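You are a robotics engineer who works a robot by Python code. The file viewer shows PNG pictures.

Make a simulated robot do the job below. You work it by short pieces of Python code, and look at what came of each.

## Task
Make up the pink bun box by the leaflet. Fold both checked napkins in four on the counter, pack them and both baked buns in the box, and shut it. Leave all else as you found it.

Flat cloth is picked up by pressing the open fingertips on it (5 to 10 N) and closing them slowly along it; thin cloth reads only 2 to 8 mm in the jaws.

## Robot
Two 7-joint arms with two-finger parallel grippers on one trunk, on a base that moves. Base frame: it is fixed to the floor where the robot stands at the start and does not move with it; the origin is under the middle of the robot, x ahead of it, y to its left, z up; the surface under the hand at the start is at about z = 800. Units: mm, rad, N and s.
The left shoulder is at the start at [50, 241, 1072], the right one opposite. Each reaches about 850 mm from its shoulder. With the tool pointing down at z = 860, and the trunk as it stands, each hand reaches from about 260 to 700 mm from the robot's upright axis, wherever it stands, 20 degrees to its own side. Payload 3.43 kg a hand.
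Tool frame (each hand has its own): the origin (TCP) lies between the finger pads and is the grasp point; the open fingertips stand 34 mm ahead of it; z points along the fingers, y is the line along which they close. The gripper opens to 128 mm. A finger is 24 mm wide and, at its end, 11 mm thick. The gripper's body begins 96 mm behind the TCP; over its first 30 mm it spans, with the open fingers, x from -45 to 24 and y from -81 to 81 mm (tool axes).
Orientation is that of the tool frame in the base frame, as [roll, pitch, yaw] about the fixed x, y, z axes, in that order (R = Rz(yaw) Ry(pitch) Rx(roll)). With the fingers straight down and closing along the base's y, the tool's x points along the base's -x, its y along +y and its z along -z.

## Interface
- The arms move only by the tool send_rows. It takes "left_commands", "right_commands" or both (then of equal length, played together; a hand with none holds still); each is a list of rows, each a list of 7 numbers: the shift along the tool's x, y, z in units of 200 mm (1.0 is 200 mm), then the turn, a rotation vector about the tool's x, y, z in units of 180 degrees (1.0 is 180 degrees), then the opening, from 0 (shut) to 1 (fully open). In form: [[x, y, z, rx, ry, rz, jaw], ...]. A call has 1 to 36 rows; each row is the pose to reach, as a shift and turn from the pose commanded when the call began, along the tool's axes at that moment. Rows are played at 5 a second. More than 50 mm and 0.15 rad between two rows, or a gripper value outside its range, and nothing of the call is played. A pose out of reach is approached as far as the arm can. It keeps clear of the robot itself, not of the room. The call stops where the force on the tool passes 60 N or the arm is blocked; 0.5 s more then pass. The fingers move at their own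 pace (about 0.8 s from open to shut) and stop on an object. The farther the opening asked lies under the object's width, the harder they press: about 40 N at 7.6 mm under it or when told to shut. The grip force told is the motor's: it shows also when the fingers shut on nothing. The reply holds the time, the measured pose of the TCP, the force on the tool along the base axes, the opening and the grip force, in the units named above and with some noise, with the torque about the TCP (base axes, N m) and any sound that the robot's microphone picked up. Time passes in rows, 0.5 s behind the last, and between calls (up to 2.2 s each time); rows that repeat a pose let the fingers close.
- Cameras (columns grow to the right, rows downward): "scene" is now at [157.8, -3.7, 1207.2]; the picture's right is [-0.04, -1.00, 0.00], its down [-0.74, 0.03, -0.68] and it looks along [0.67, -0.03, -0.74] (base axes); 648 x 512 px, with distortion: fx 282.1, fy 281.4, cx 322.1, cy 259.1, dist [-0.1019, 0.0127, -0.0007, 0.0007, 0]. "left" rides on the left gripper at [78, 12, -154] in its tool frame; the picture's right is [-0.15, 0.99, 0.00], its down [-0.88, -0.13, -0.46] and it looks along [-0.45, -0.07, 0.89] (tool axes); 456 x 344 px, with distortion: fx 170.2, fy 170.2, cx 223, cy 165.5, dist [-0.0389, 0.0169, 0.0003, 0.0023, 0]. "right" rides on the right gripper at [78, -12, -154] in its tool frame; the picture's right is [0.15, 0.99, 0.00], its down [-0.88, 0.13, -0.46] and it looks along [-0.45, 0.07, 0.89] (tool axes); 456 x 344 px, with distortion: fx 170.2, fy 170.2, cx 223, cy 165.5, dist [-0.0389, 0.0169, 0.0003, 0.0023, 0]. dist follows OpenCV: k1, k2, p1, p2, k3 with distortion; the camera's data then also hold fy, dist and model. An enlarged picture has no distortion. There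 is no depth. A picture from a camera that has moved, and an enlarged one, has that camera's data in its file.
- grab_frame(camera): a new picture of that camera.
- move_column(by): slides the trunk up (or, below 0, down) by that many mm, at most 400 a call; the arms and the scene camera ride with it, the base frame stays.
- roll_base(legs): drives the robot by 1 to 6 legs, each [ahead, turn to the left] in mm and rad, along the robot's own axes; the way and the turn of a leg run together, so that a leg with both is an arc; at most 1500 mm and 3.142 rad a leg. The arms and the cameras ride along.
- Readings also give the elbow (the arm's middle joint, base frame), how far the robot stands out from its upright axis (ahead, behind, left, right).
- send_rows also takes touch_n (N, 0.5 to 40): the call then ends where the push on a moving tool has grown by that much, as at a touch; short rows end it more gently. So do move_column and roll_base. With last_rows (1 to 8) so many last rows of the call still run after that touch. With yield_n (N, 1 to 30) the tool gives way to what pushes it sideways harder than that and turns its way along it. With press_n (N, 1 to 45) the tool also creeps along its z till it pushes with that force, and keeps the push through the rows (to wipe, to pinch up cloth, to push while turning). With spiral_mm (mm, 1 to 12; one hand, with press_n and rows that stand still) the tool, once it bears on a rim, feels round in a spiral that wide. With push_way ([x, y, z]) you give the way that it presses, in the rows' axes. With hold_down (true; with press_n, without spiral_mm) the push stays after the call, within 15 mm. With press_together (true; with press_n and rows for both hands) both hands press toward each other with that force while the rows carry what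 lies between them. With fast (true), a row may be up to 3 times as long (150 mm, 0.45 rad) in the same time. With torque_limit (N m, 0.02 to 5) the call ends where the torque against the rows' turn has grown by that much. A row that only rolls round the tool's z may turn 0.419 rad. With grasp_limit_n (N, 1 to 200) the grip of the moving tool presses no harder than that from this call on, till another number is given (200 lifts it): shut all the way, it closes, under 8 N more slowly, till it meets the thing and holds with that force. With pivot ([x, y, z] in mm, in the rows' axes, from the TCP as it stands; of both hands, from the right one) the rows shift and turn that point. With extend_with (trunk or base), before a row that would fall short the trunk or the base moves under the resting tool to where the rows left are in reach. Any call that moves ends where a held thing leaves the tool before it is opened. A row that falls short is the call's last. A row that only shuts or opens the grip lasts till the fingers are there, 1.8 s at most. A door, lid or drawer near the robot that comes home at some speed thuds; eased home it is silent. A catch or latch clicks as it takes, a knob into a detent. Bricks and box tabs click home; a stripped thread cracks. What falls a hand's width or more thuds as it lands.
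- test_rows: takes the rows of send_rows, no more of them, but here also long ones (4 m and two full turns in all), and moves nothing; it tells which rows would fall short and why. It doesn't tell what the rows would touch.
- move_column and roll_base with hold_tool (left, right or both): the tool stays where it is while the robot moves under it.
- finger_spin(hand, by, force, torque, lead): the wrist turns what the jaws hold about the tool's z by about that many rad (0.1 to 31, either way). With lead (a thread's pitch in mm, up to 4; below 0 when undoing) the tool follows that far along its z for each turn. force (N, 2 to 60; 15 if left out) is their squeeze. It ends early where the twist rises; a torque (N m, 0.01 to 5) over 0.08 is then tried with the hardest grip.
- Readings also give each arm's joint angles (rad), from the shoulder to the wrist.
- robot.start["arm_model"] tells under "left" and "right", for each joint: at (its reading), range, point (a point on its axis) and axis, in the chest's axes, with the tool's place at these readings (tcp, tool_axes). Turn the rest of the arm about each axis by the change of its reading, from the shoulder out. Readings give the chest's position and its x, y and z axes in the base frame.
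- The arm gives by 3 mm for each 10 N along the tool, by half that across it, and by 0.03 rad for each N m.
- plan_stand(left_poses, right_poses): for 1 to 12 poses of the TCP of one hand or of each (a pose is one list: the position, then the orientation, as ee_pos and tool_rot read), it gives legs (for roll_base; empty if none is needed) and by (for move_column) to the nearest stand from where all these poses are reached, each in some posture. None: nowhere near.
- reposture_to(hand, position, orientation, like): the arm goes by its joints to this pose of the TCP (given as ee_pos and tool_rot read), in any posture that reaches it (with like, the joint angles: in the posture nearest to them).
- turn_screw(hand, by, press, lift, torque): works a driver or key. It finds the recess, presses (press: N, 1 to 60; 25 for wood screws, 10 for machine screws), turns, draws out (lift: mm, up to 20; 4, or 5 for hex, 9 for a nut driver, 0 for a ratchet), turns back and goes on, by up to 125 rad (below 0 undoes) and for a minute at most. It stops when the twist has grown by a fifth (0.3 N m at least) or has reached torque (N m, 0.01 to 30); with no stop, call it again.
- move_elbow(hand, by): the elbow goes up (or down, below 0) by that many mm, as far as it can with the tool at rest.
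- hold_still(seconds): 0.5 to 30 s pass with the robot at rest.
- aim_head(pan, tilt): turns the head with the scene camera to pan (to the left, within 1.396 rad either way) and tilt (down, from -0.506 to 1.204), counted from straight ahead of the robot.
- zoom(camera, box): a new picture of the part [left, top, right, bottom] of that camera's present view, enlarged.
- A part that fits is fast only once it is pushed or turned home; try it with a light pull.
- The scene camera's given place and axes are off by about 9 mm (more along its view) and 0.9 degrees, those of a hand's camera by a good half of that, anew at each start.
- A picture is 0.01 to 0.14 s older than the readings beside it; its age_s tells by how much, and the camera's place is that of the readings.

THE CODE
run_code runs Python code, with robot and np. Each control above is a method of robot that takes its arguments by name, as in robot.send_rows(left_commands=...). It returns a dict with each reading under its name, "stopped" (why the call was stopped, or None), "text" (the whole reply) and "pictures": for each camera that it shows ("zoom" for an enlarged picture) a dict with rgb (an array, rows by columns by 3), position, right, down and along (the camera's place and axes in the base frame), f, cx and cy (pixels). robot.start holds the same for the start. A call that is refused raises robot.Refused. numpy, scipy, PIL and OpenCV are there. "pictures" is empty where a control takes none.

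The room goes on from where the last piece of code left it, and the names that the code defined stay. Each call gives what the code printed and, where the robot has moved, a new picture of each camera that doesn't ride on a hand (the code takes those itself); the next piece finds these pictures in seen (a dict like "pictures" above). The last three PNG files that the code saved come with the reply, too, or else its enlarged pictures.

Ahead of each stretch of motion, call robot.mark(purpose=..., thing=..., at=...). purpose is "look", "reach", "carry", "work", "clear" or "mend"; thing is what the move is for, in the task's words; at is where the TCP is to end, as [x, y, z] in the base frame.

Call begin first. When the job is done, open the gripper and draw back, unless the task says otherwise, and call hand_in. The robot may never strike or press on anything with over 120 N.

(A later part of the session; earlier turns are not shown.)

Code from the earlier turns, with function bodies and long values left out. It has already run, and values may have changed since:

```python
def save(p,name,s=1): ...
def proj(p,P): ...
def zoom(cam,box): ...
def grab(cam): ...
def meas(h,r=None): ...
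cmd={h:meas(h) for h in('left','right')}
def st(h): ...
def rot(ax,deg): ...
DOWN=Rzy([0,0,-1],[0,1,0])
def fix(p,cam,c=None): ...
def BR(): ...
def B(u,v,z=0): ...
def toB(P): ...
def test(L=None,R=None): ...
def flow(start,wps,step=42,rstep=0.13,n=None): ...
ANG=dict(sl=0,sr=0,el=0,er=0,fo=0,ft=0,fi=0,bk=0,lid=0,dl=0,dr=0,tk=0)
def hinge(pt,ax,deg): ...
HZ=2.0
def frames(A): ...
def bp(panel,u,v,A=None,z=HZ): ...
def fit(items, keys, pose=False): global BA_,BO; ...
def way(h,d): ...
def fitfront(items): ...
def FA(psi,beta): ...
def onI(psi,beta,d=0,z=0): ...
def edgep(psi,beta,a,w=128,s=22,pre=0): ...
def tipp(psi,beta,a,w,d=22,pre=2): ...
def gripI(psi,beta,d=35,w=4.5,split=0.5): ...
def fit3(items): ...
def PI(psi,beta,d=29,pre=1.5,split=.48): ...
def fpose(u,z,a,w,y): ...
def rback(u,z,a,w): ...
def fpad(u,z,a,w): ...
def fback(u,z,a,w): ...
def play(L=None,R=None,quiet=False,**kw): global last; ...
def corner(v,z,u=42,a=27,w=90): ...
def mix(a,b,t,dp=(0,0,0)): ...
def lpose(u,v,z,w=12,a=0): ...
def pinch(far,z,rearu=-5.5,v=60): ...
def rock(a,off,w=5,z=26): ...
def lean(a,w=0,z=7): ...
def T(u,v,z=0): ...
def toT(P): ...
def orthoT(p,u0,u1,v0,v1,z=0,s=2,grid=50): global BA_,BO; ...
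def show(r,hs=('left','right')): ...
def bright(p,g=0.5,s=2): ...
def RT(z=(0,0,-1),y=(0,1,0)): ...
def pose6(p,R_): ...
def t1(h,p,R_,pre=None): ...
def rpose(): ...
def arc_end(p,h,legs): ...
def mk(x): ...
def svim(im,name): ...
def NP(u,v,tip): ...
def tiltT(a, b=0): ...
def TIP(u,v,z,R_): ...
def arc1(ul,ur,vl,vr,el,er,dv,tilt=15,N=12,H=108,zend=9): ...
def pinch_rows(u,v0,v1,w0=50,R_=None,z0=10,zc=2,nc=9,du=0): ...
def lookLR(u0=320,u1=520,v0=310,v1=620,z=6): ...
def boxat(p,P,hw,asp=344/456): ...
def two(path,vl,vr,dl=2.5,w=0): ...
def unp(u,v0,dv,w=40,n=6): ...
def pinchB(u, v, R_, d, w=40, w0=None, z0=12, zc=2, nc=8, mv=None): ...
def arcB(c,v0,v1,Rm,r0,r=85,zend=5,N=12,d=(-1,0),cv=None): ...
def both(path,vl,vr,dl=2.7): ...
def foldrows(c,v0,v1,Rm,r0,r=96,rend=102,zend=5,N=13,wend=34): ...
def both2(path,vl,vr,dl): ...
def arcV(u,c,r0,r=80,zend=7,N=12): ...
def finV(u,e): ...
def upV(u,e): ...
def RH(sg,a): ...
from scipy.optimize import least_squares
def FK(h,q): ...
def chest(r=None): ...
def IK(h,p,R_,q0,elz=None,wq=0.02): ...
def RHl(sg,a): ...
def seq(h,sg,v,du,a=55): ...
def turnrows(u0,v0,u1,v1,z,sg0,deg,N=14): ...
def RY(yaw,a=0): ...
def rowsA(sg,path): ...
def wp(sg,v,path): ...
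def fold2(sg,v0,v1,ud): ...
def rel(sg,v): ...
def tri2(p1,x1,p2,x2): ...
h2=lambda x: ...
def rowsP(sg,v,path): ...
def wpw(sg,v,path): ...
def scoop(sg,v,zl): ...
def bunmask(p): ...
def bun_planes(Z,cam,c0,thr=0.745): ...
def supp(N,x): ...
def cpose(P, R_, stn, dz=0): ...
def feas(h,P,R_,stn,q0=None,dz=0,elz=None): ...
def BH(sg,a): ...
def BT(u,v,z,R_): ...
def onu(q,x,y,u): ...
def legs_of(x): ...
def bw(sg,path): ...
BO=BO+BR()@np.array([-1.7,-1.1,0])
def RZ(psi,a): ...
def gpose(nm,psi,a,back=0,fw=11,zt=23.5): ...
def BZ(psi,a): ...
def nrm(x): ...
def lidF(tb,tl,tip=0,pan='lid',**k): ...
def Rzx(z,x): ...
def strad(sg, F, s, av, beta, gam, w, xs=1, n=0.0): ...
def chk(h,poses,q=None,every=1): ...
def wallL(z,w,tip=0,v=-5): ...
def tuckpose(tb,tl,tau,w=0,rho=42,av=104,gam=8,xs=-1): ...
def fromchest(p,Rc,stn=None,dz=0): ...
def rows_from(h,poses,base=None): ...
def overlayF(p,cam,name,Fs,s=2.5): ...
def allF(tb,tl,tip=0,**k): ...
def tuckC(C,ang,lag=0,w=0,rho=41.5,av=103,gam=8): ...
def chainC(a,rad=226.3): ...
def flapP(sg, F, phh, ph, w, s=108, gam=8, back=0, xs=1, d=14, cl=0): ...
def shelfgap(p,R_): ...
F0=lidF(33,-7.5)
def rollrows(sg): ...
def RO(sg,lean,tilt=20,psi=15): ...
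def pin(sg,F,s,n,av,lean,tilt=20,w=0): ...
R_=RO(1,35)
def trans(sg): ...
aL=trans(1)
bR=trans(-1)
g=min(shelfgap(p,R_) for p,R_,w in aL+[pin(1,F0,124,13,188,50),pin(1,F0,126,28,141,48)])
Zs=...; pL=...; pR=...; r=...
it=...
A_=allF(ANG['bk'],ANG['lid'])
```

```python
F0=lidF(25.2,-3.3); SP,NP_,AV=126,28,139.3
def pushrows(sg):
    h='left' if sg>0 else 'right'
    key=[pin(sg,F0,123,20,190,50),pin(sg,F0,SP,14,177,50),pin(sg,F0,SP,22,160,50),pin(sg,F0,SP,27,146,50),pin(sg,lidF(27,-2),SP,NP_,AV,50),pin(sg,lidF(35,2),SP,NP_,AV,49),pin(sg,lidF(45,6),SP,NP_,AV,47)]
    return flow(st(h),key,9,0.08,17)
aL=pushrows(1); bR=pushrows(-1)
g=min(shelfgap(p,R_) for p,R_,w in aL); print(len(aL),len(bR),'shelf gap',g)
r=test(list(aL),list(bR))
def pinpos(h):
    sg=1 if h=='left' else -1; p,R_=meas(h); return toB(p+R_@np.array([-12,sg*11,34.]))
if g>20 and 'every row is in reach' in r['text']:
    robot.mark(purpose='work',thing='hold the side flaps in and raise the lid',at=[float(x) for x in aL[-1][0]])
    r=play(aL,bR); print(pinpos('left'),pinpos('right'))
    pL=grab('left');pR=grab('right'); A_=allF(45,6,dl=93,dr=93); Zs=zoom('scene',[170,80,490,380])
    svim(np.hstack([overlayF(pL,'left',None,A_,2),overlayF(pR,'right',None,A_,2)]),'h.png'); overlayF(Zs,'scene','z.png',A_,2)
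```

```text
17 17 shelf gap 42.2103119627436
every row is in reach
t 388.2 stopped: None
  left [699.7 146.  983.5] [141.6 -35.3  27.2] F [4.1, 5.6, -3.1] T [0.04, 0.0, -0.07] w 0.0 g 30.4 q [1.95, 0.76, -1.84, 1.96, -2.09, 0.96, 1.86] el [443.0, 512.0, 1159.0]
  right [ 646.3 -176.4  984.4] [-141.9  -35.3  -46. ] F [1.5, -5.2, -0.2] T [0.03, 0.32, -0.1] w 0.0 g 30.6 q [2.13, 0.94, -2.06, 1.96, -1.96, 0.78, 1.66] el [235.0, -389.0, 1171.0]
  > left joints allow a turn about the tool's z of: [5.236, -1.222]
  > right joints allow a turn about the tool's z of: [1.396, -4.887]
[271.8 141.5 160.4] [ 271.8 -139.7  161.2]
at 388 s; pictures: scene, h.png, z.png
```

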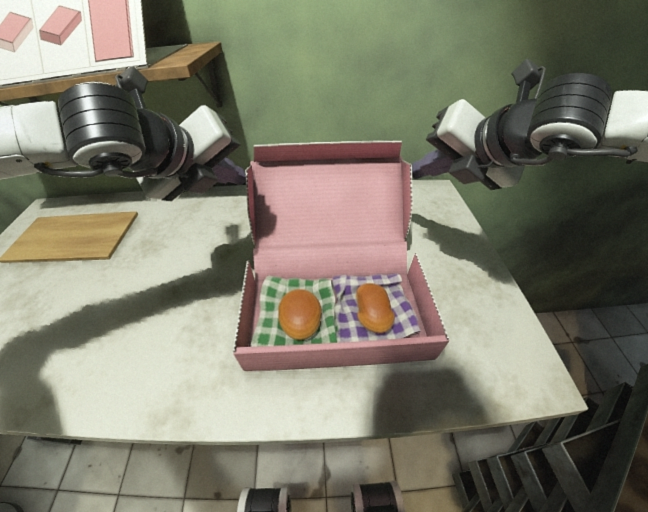

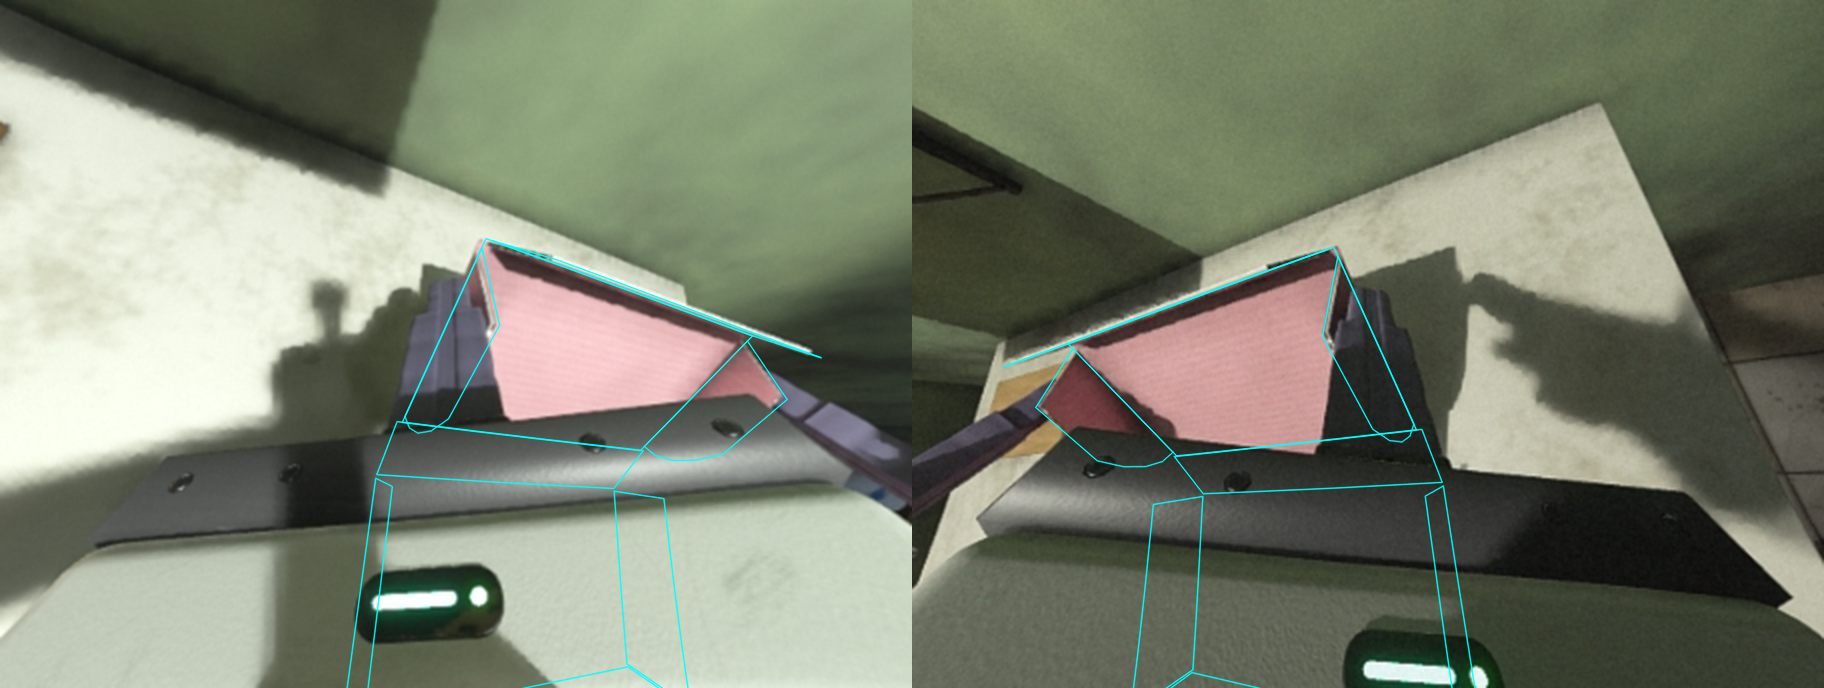

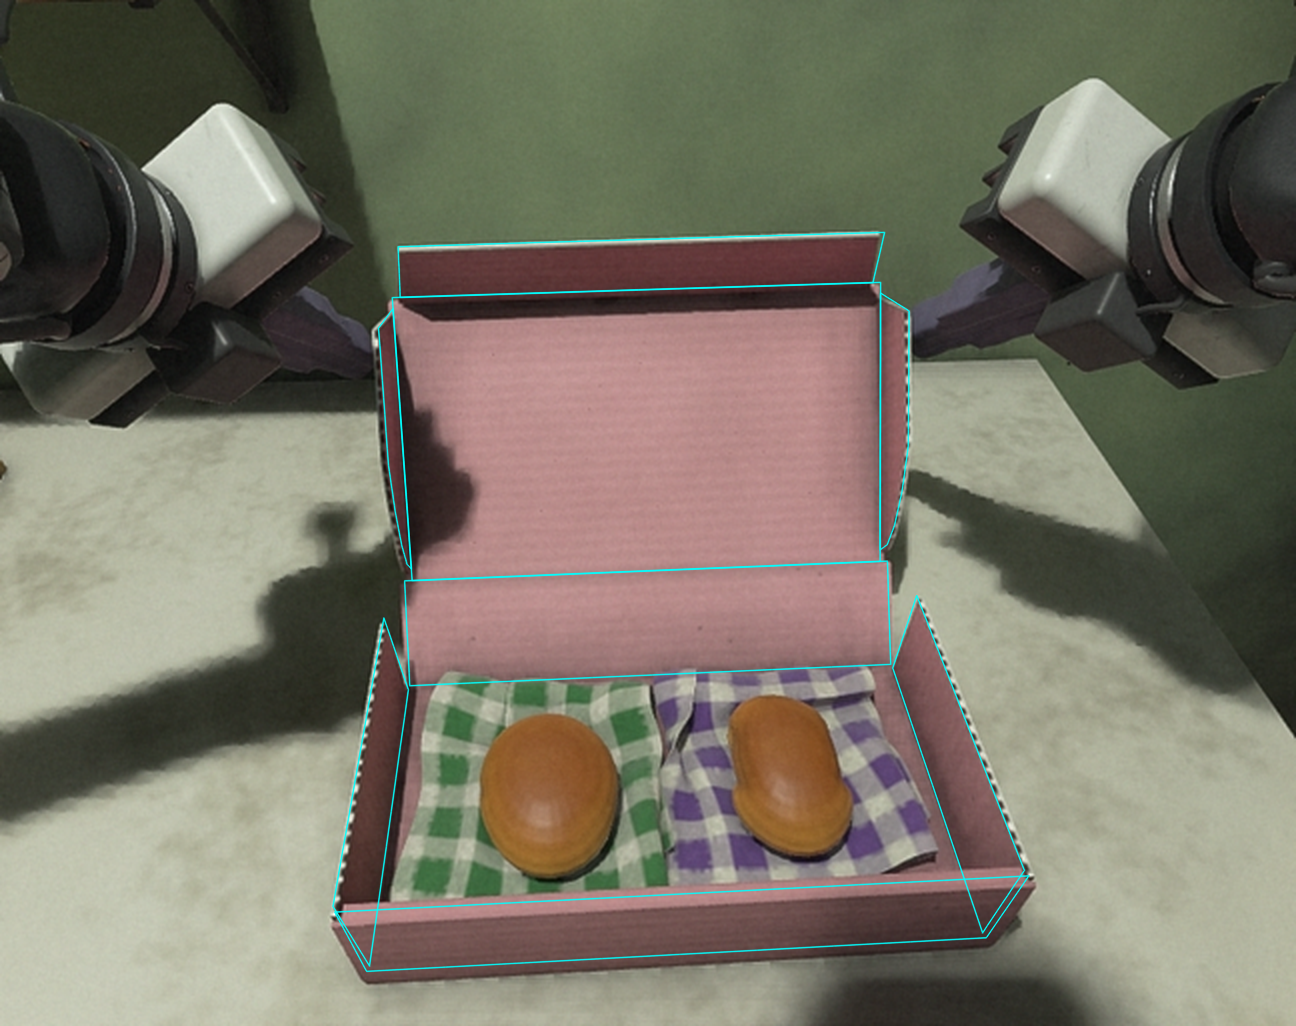

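```python
def shF(tb,tl,du,dz=0):
    F=lidF(tb,tl).copy(); F[0,3]+=du; F[2,3]+=dz; return F
def lidrows(sg,path,step=16):
    h='left' if sg>0 else 'right'
    return flow(st(h),[pin(sg,shF(tb,tl,du,dz),SP,NP_,av,le) for tb,tl,du,dz,av,le in path],step,0.08)
path=[(54,10,-2,-0.5,AV,43),(64,13,-4,-1,AV,38),(75,16,-5,-1,AV,32),(85,19,-6,-1,AV,27),(90,27,-7,-0.5,AV,22)]
aL=lidrows(1,path); bR=lidrows(-1,path); print(len(aL),len(bR),min(shelfgap(p,R_) for p,R_,w in aL))
r=test(list(aL),list(bR))
if 'every row is in reach' in r['text']:
    robot.mark(purpose='work',thing='swing the lid over, side flaps held in',at=[float(x) for x in aL[-1][0]])
    r=play(aL,bR); print(pinpos('left'),pinpos('right'))
    pL=grab('left');pR=grab('right'); Zs=zoom('scene',[170,110,510,390])
    A_={k:np.r_[np.c_[np.eye(3),[-7,0,0]],[[0,0,0,1]]]@F for k,F in allF(90,27,dl=93,dr=93).items()}
    svim(np.hstack([overlayF(pL,'left',None,A_,2),overlayF(pR,'right',None,A_,2)]),'h.png'); overlayF(Zs,'scene','z.png',A_,2)
```

```text
13 13 84.62265832914125
every row is in reach
t 391.2 stopped: None
  left [525.2 176.  991.6] [154.1 -14.9  13.1] F [4.6, 5.4, 1.2] T [0.08, 0.4, -0.09] w 0.0 g 31.0 q [2.13, 0.94, -1.72, 2.25, -1.43, 1.19, 1.68] el [397.0, 560.0, 1176.0]
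  right [ 471.3 -149.2  992.6] [-154.5  -14.7  -31.6] F [3.0, -3.9, 2.4] T [-0.22, 0.65, 0.0] w 0.0 g 30.9 q [2.34, 1.19, -1.96, 2.23, -1.31, 1.19, 1.35] el [159.0, -416.0, 1161.0]
  > left joints allow a turn about the tool's z of: [4.712, -1.396]
  > right joints allow a turn about the tool's z of: [1.571, -4.363]
[ 80.6 140.7 163.6] [  80.3 -139.5  164.5]
at 391 s; pictures: scene, h.png, z.png
```

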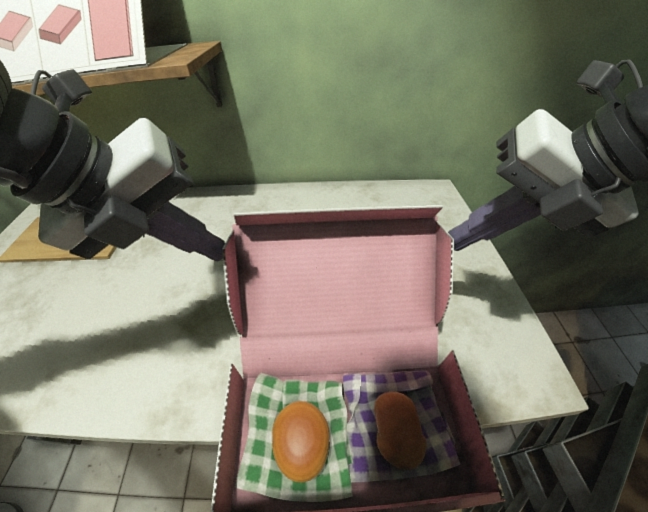

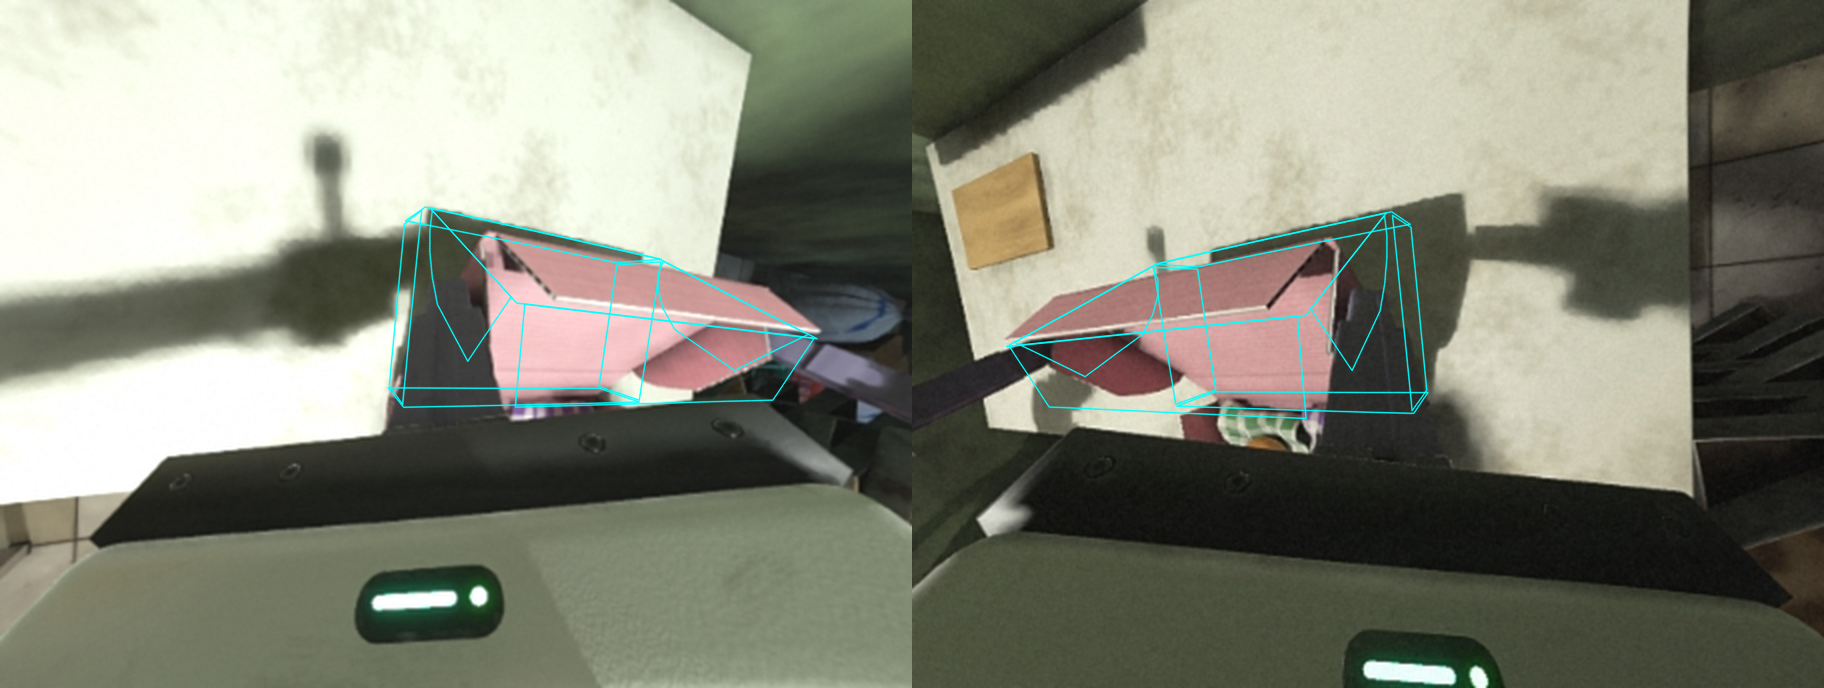

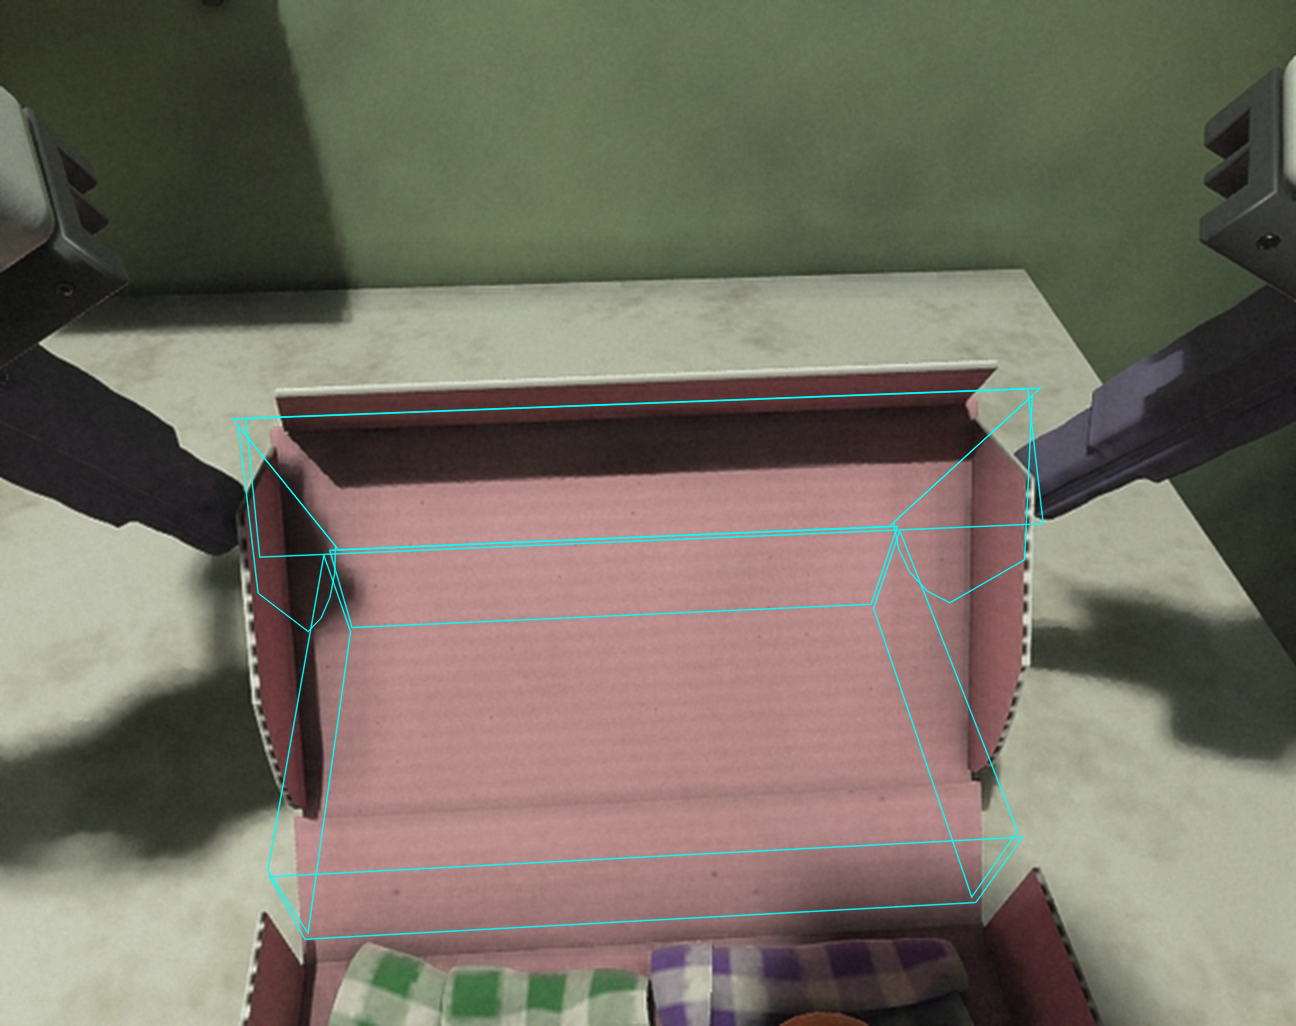

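```python
Zs=zoom('scene',[150,190,560,512]); save(Zs,'z.png',2); print(Zs['rgb'].shape)
```

```text
(513, 648, 3)
at 391 s; pictures: z.png
```

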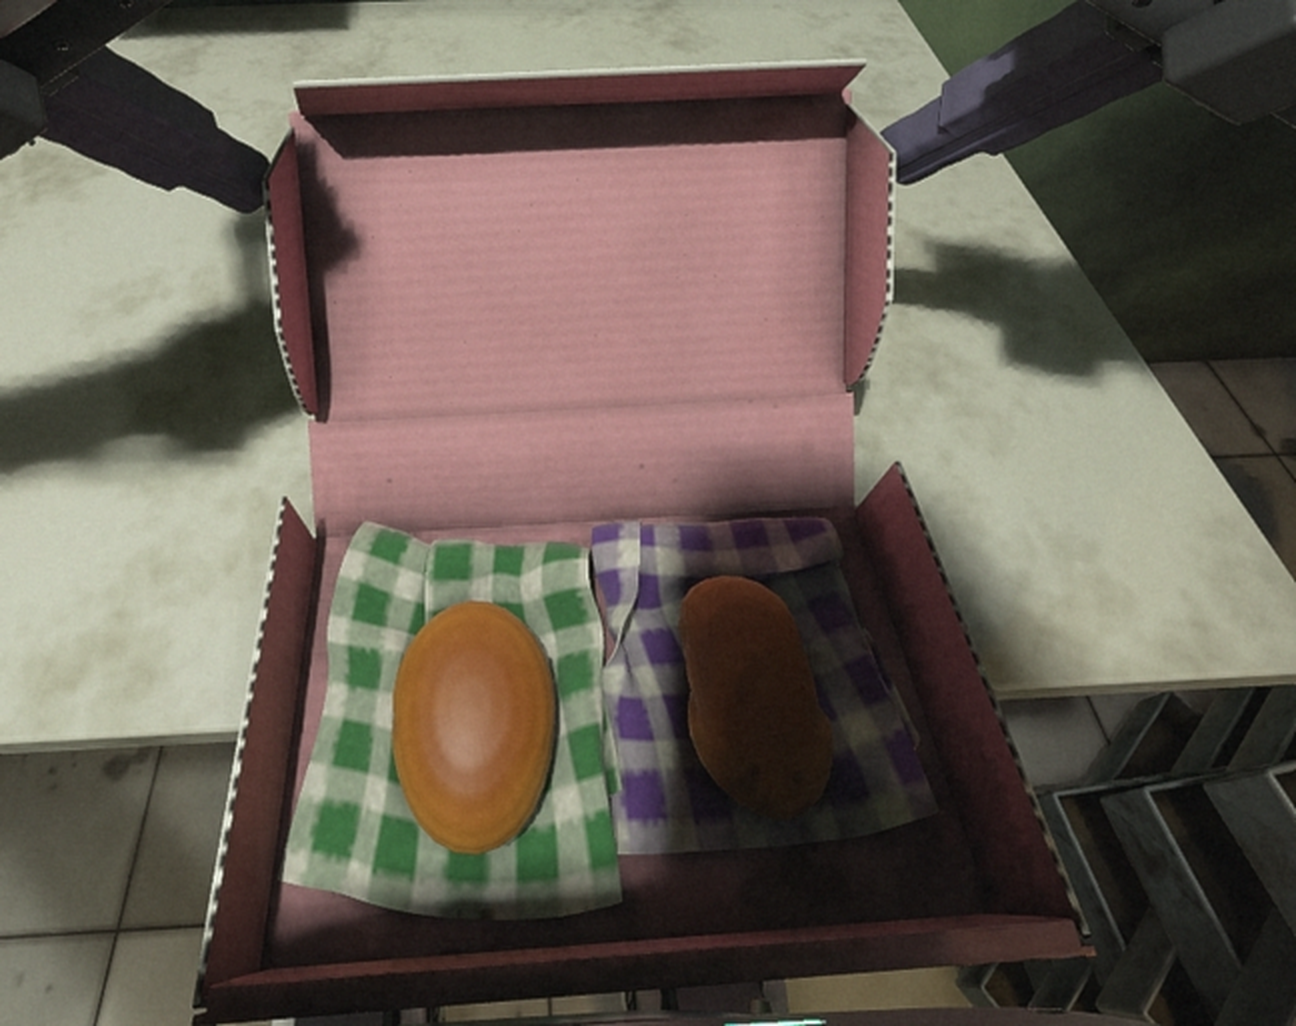

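```python
def fit6(items,keys,x0=(0,0,0,0,0),free=True):
    # unknown: angles, du, dv, yaw(deg), pitch about front edge (deg, back up), dz
    def M_(x): return np.r_[np.c_[rot([0,0,1],x[2]),[x[0],x[1],x[4]]],[[0,0,0,1]]]@hinge([-3,0,0],[0,-1,0],x[3])
    def f(x):
        A=dict(zip(keys,x)); M=M_(x[-5:]); res=[]
        for p,cam,s,pan,u,v,U,V in items:
            P=B(*(M@np.r_[bp(pan,u,v,A),1])[:3]); q=fix(p,cam)
            res+=list((proj(q,P)[0]-[(U+.5)/s-.5,(V+.5)/s-.5])*np.linalg.norm(P-q['position'])/p['f'])
        if not free: res+=[x[-2]*100,x[-1]*100]
        return res
    s=least_squares(f,[float(ANG[k]) for k in keys]+list(x0),loss='soft_l1')
    print({k:round(float(a),1) for k,a in zip(keys,s.x)},'du,dv,yaw,pitch,dz',np.round(s.x[-5:],1),'rms %.2f'%np.sqrt(np.mean(s.fun**2)))
    return dict(zip(keys,s.x)),s.x[-5:],M_(s.x[-5:])
ANG.update(bk=50,lid=5,dl=92,dr=92)
it=[(Zs,'scene',2,*x) for x in [('sl',167,209.3,285,497),('sr',167,-209.3,898,463),('sl',0.5,209.3,197,1006),('sr',0.5,-209.3,1087,938),('bk',233,146,310,423),('bk',233,-146,852,393),('lid',396,141.5,291,116),('lid',396,-141.5,850,92),('tk',451.5,126,295,85),('tk',451.5,-126,865,63),('dl',369,197,265,180),('dr',369,-197,893,150),('dl',299,197,279,337),('dr',299,-197,890,300),('base',170,146.5,316,535),('base',170,-146.5,856,506)]]
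it+=[(pL,'left',2,*x) for x in [('tk',451.5,126,556,297),('tk',451.5,-126,819,331),('lid',396,141.5,484,235)]]
it+=[(pR,'right',2,*x) for x in [('tk',451.5,-126,356,306),('tk',451.5,126,95,337),('lid',396,-141.5,421,242)]]
A,x,M=fit6(it,['bk','lid','tk','dl','dr'],(-190,0,0,0,0))
Fl=M@frames({**ANG,**A})['lid']
for h in('left','right'): print(h,'pin in lid frame',np.linalg.inv(Fl)@np.r_[pinpos(h),1]-[233,0,2,0])
print('front foot',toT(B(*(M@[-3,0,0,1])[:3])),'back foot',toT(B(*(M@[170,0,0,1])[:3])))
overlayF(Zs,'scene','z.png',{k:M@F for k,F in allF(A['bk'],A['lid'],tk=A['tk'],dl=A['dl'],dr=A['dr']).items()},2)
```

```text
{'bk': 45.0, 'lid': 5.7, 'tk': 76.9, 'dl': 89.5, 'dr': 93.8} du,dv,yaw,pitch,dz [-190.    -1.9    0.2   -0.1   -0.1] rms 1.22
left pin in lid frame [126.7 141.5  30.7   1. ]
right pin in lid frame [ 126.4 -138.7   32.4    1. ]
front foot [220.   93.7  -0.1] back foot [393.   95.7  -0.3]
at 391 s; pictures: z.png
```

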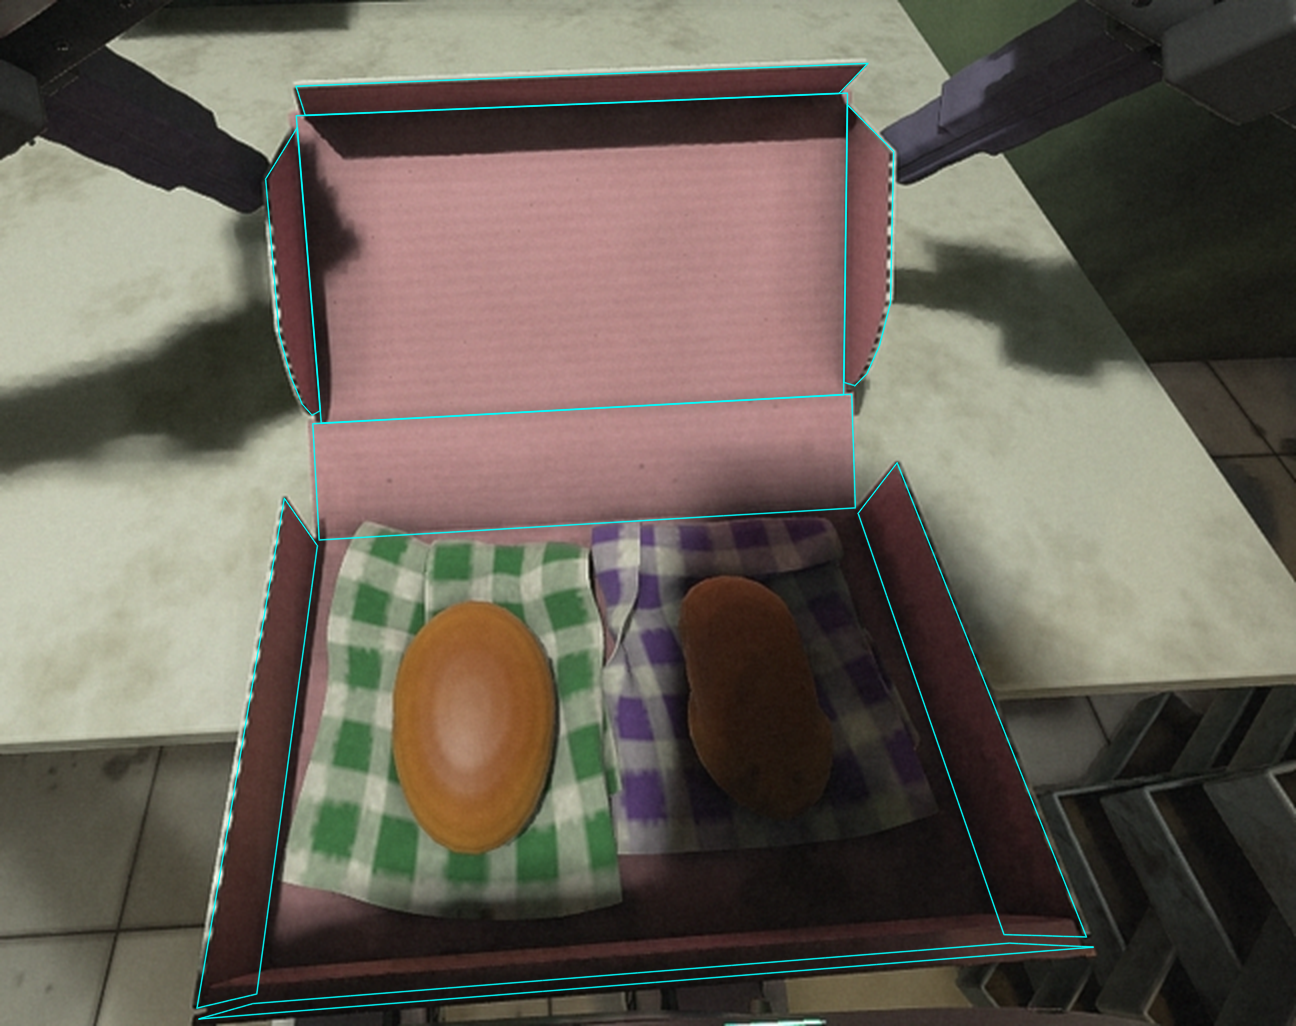

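```python
BO=BO+BR()@np.array([-190,0,0]); NP_=31.3; SP=126.5
def shF(tb,tl,du=0,dz=0,dv=0):
    F=lidF(tb,tl).copy(); F[0,3]+=du; F[2,3]+=dz; F[1,3]+=dv; return F
print(toB(pin(1,shF(45,5.7),SP,NP_,AV,22)[0]),toB(cmd['left'][0]))
def lidrows(sg,path,step=16,n=None):
    h='left' if sg>0 else 'right'
    return flow(st(h),[pin(sg,shF(tb,tl,du,dz,dv),SP,NP_,av,le) for tb,tl,du,dz,dv,av,le in path],step,0.08,n)
path=[(39,3,-0.5,0,0,AV,22),(33,1,-1,0,0,AV,22),(27,-1,-1,0,0,AV,23),(22,-3,1,0,0,AV,24),(20,-3,20,0,-2,AV,26),(20,-3,70,0,-12,AV,32),(21,-3,130,0,-25,AV,38)]
aL=lidrows(1,path,14); bR=lidrows(-1,path,14,len(aL)); print(len(aL),len(bR),min(shelfgap(p,R_) for p,R_,w in aL)); q=chk('left',aL,None,4)
r=test(list(aL),list(bR))
if 'every row is in reach' in r['text']:
    robot.mark(purpose='mend',thing='draw the box back onto the counter',at=[float(x) for x in aL[-1][0]])
    r=play(aL,bR); print(pinpos('left'),pinpos('right'))
    BO=BO+BR()@np.array([130,-25,0])
    pL=grab('left');pR=grab('right'); Zs=zoom('scene',[190,140,540,440]); A_=allF(21,-3,dl=92,dr=92)
    svim(np.hstack([overlayF(pL,'left',None,A_,2),overlayF(pR,'right',None,A_,2)]),'h.png'); overlayF(Zs,'scene','z.png',A_,2)
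```

```text
[265.8 164.1 192.3] [266.2 164.1 192.1]
17 17 52.62856615452131
0 tips [285. 153. 158.] wristT [405. 336. 394.] camB [285. 242. 342.] low 151 err 0.0 0.000 [ 2.1  0.9 -1.7  2.2 -1.4  1.2  1.7]
4 tips [327. 153. 121.] wristT [444. 336. 355.] camB [324. 242. 304.] low 113 err 0.0 0.000 [ 2.   0.9 -1.8  2.1 -1.6  1.1  1.6]
8 tips [370. 151.  89.] wristT [472. 332. 317.] camB [355. 239. 272.] low 81 err 0.0 0.000 [ 1.9  0.8 -1.8  2.  -1.7  1.   1.6]
12 tips [428. 140.  90.] wristT [502. 315. 303.] camB [389. 227. 270.] low 81 err 0.0 0.000 [ 1.9  0.7 -1.9  1.9 -1.9  0.9  1.7]
16 tips [476. 129.  94.] wristT [532. 300. 294.] camB [420. 215. 270.] low 83 err 0.0 0.000 [ 1.9  0.7 -1.9  1.8 -2.   0.9  1.7]
every row is in reach
t 394.9 stopped: None
  left [707.7 119.7 917.7] [147.5 -28.1  20.8] F [1.6, 5.8, -0.2] T [-0.28, 0.21, -0.01] w 0.0 g 31.3 q [1.83, 0.66, -1.85, 1.79, -1.96, 0.9, 1.72] el [465.0, 482.0, 1136.0]
  right [ 654.1 -203.6  918.9] [-147.6  -27.7  -39.6] F [-1.8, -4.1, -0.3] T [-0.2, -0.03, -0.1] w 0.0 g 31.0 q [2.02, 0.94, -2.1, 1.79, -1.7, 0.7, 1.33] el [246.0, -390.0, 1152.0]
  > left joints allow a turn about the tool's z of: [5.061, -1.396]
  > right joints allow a turn about the tool's z of: [1.571, -4.363]
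[468.9 116.   92. ] [ 468.7 -164.2   93.1]
at 395 s; pictures: scene, h.png, z.png
```

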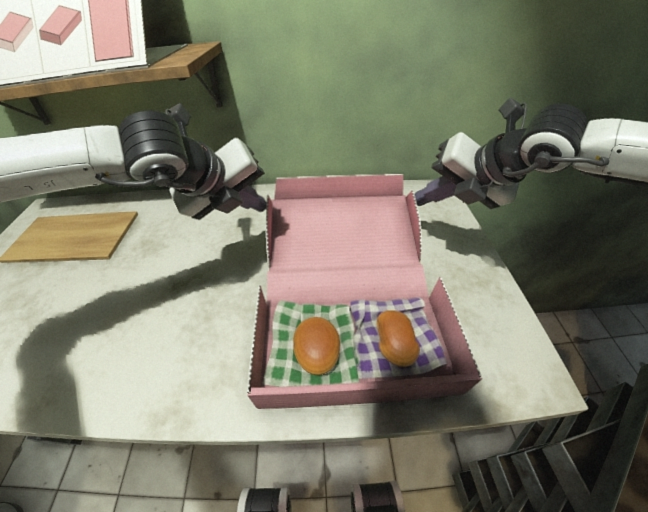

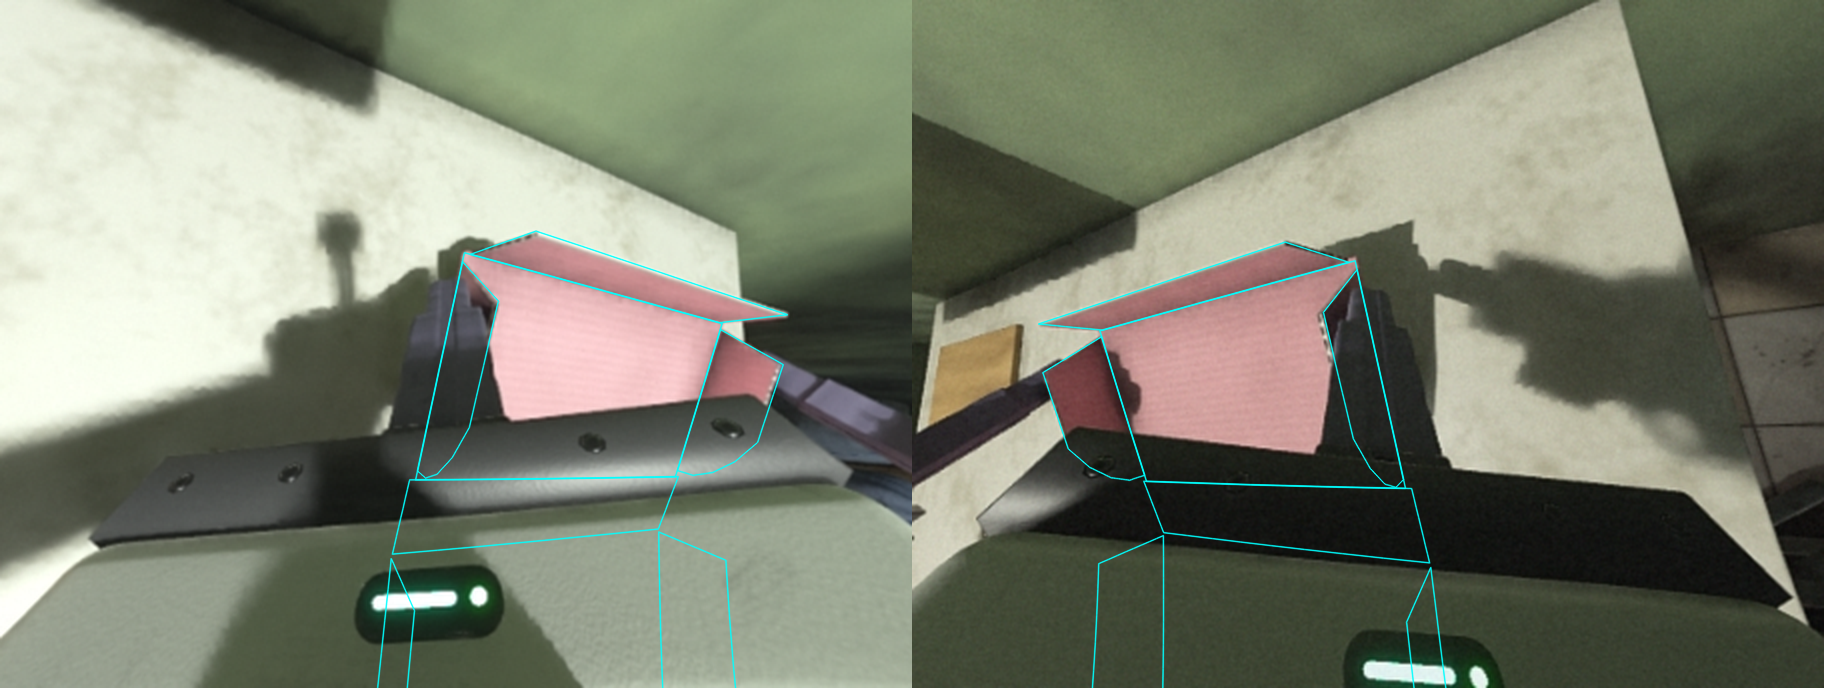

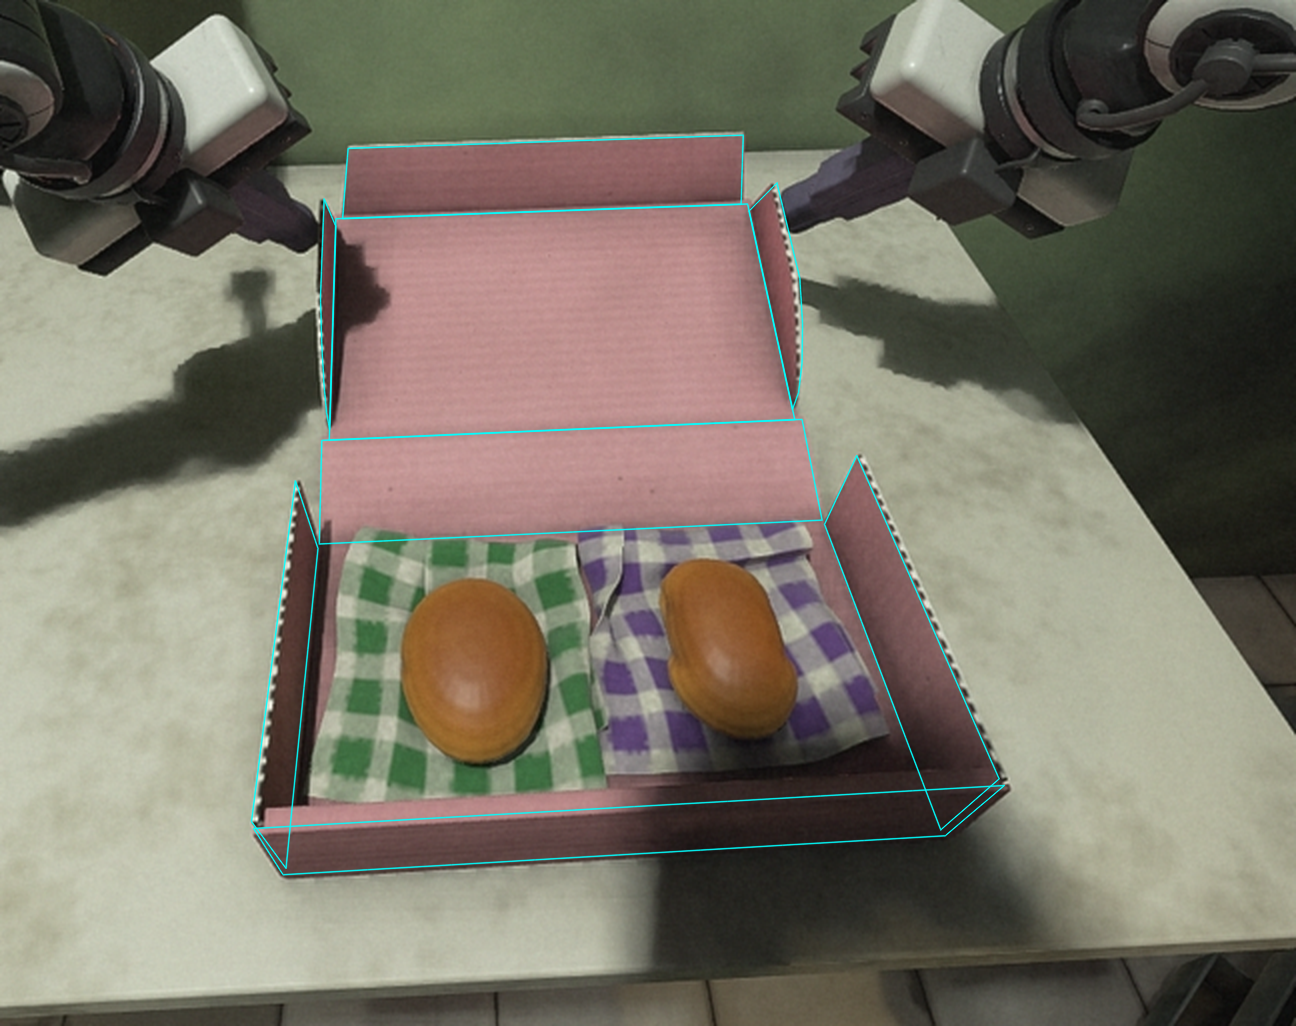

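```python
F0=lidF(24,-3)
def RP(lean): return BR()@rot([0,1,0],-lean)@rot([0,0,1],180)@DOWN
def pinch(sg,F,s,n,lean,w,av=142.4):
    R_=RP(lean); P=B(*(F@np.array([233+s,sg*av,HZ+n,1]))[:3]); return (P-34*R_[:,2],R_,w)
def toPinch(sg):
    h='left' if sg>0 else 'right'
    key=[pin(sg,shF(22,-3),SP,25,160,38),pin(sg,F0,122,20,183,37),pin(sg,F0,112,48,186,32,14,6),pinch(sg,F0,104,60,22,70,166),pinch(sg,F0,102,50,14,96,146),pinch(sg,F0,100,14,10,96)]
    return flow(st(h),key,17,0.08,18)
aL=toPinch(1); bR=toPinch(-1); g=min(shelfgap(p,R_) for p,R_,w in aL); print(len(aL),len(bR),'gap',g)
def rigid(sg,Fa,Fb,pose):
    # the hand keeps its place on the lid while the lid goes from frame Fa to Fb (box frame)
    D=Fb@np.linalg.inv(Fa); p,R_,w=pose; return (B(*(D@np.r_[toB(p),1])[:3]),BR()@D[:3,:3]@BR().T@R_,w)
Fa=lidF(19,-3)
endL=[rigid(1,Fa,shF(18,t,du),aL[-1]) for t,du in((10,3),(25,8),(40,14),(50,20))]; endR=[rigid(-1,Fa,shF(18,t,du),bR[-1]) for t,du in((10,3),(25,8),(40,14),(50,20))]
q=chk('left',aL[-1:]+endL); q=chk('right',bR[-1:]+endR)
r=test(aL+endL,bR+endR)
```

```text
18 18 gap 41.59115122130321
0 tips [316. 142.  77.] wristT [621. 216. 342.] camB [360. 142. 275.] low 74 err 0.0 0.000 [ 1.8  0.3 -1.7  1.2 -1.5  1.5  0.9]
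1 tips [306. 142.  92.] wristT [557. 216. 343.] camB [308. 142. 296.] low 88 err 0.0 0.000 [ 1.9  0.4 -1.7  1.5 -1.7  1.4  1.2]
2 tips [290. 142. 109.] wristT [480. 215. 324.] camB [239. 142. 306.] low 102 err 0.0 0.000 [ 1.9  0.5 -1.8  1.9 -2.   1.4  1.5]
3 tips [272. 142. 119.] wristT [411. 215. 286.] camB [172. 142. 297.] low 110 err 0.0 0.000 [ 1.9  0.5 -1.8  2.1 -2.3  1.5  1.8]
4 tips [260. 142. 123.] wristT [374. 214. 250.] camB [131. 142. 280.] low 112 err 0.0 0.000 [ 1.8  0.5 -1.9  2.2 -2.6  1.6  1.9]
0 tips [ 316. -142.   77.] wristT [623. -69. 342.] camB [ 360. -142.  275.] low 74 err 0.0 0.000 [ 2.   0.5 -2.   1.3 -1.3  1.3  0.7]
1 tips [ 306. -142.   92.] wristT [559. -69. 343.] camB [ 308. -142.  296.] low 88 err 0.0 0.000 [ 2.   0.7 -2.   1.7 -1.5  1.2  0.9]
2 tips [ 290. -142.  109.] wristT [482. -70. 324.] camB [ 239. -142.  306.] low 102 err 0.0 0.000 [ 2.1  0.8 -2.   2.  -1.9  1.1  1.3]
3 tips [ 272. -142.  119.] wristT [413. -70. 286.] camB [ 172. -142.  297.] low 110 err 0.0 0.000 [ 2.   0.9 -2.   2.3 -2.4  1.2  1.6]
4 tips [ 260. -142.  123.] wristT [376. -71. 250.] camB [ 131. -142.  280.] low 112 err 0.0 0.000 [ 1.9  1.  -2.1  2.4 -2.7  1.3  1.7]
every row is in reach
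at 395 s; pictures: scene
```

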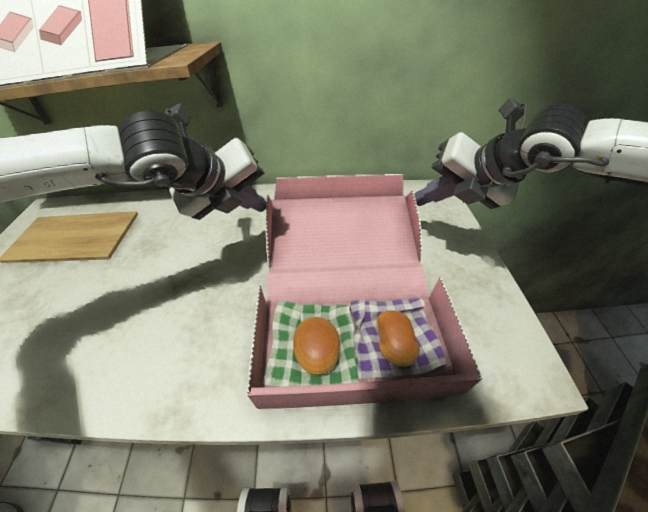

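```python
robot.mark(purpose='mend',thing='side flaps of the lid, to crease the lid',at=[float(x) for x in aL[-1][0]])
r=play(aL,bR)
pL=grab('left');pR=grab('right'); A_=allF(24,-3,dl=48,dr=48)
svim(np.hstack([overlayF(pL,'left',None,A_,2),overlayF(pR,'right',None,A_,2)]),'h.png')
```

```text
t 399.0 stopped: None
  left [688.4 100.1 909.5] [-179.9  -10.2   -9.5] F [1.2, 2.9, 0.4] T [-0.48, 0.25, 0.12] w 95.9 g 0.1 q [1.86, 0.26, -1.83, 1.22, -1.39, 1.4, 0.93] el [489.0, 362.0, 1156.0]
  right [ 642.2 -179.5  910.4] [-180.    -9.8   -9.3] F [-0.2, -1.6, 1.7] T [0.2, -0.01, 0.14] w 96.1 g 0.0 q [1.99, 0.53, -2.05, 1.34, -1.27, 1.29, 0.71] el [336.0, -306.0, 1179.0]
  > left joints allow a turn about the tool's z of: [3.84, -2.094]
  > right joints allow a turn about the tool's z of: [2.443, -3.665]
at 399 s; pictures: scene, h.png
```

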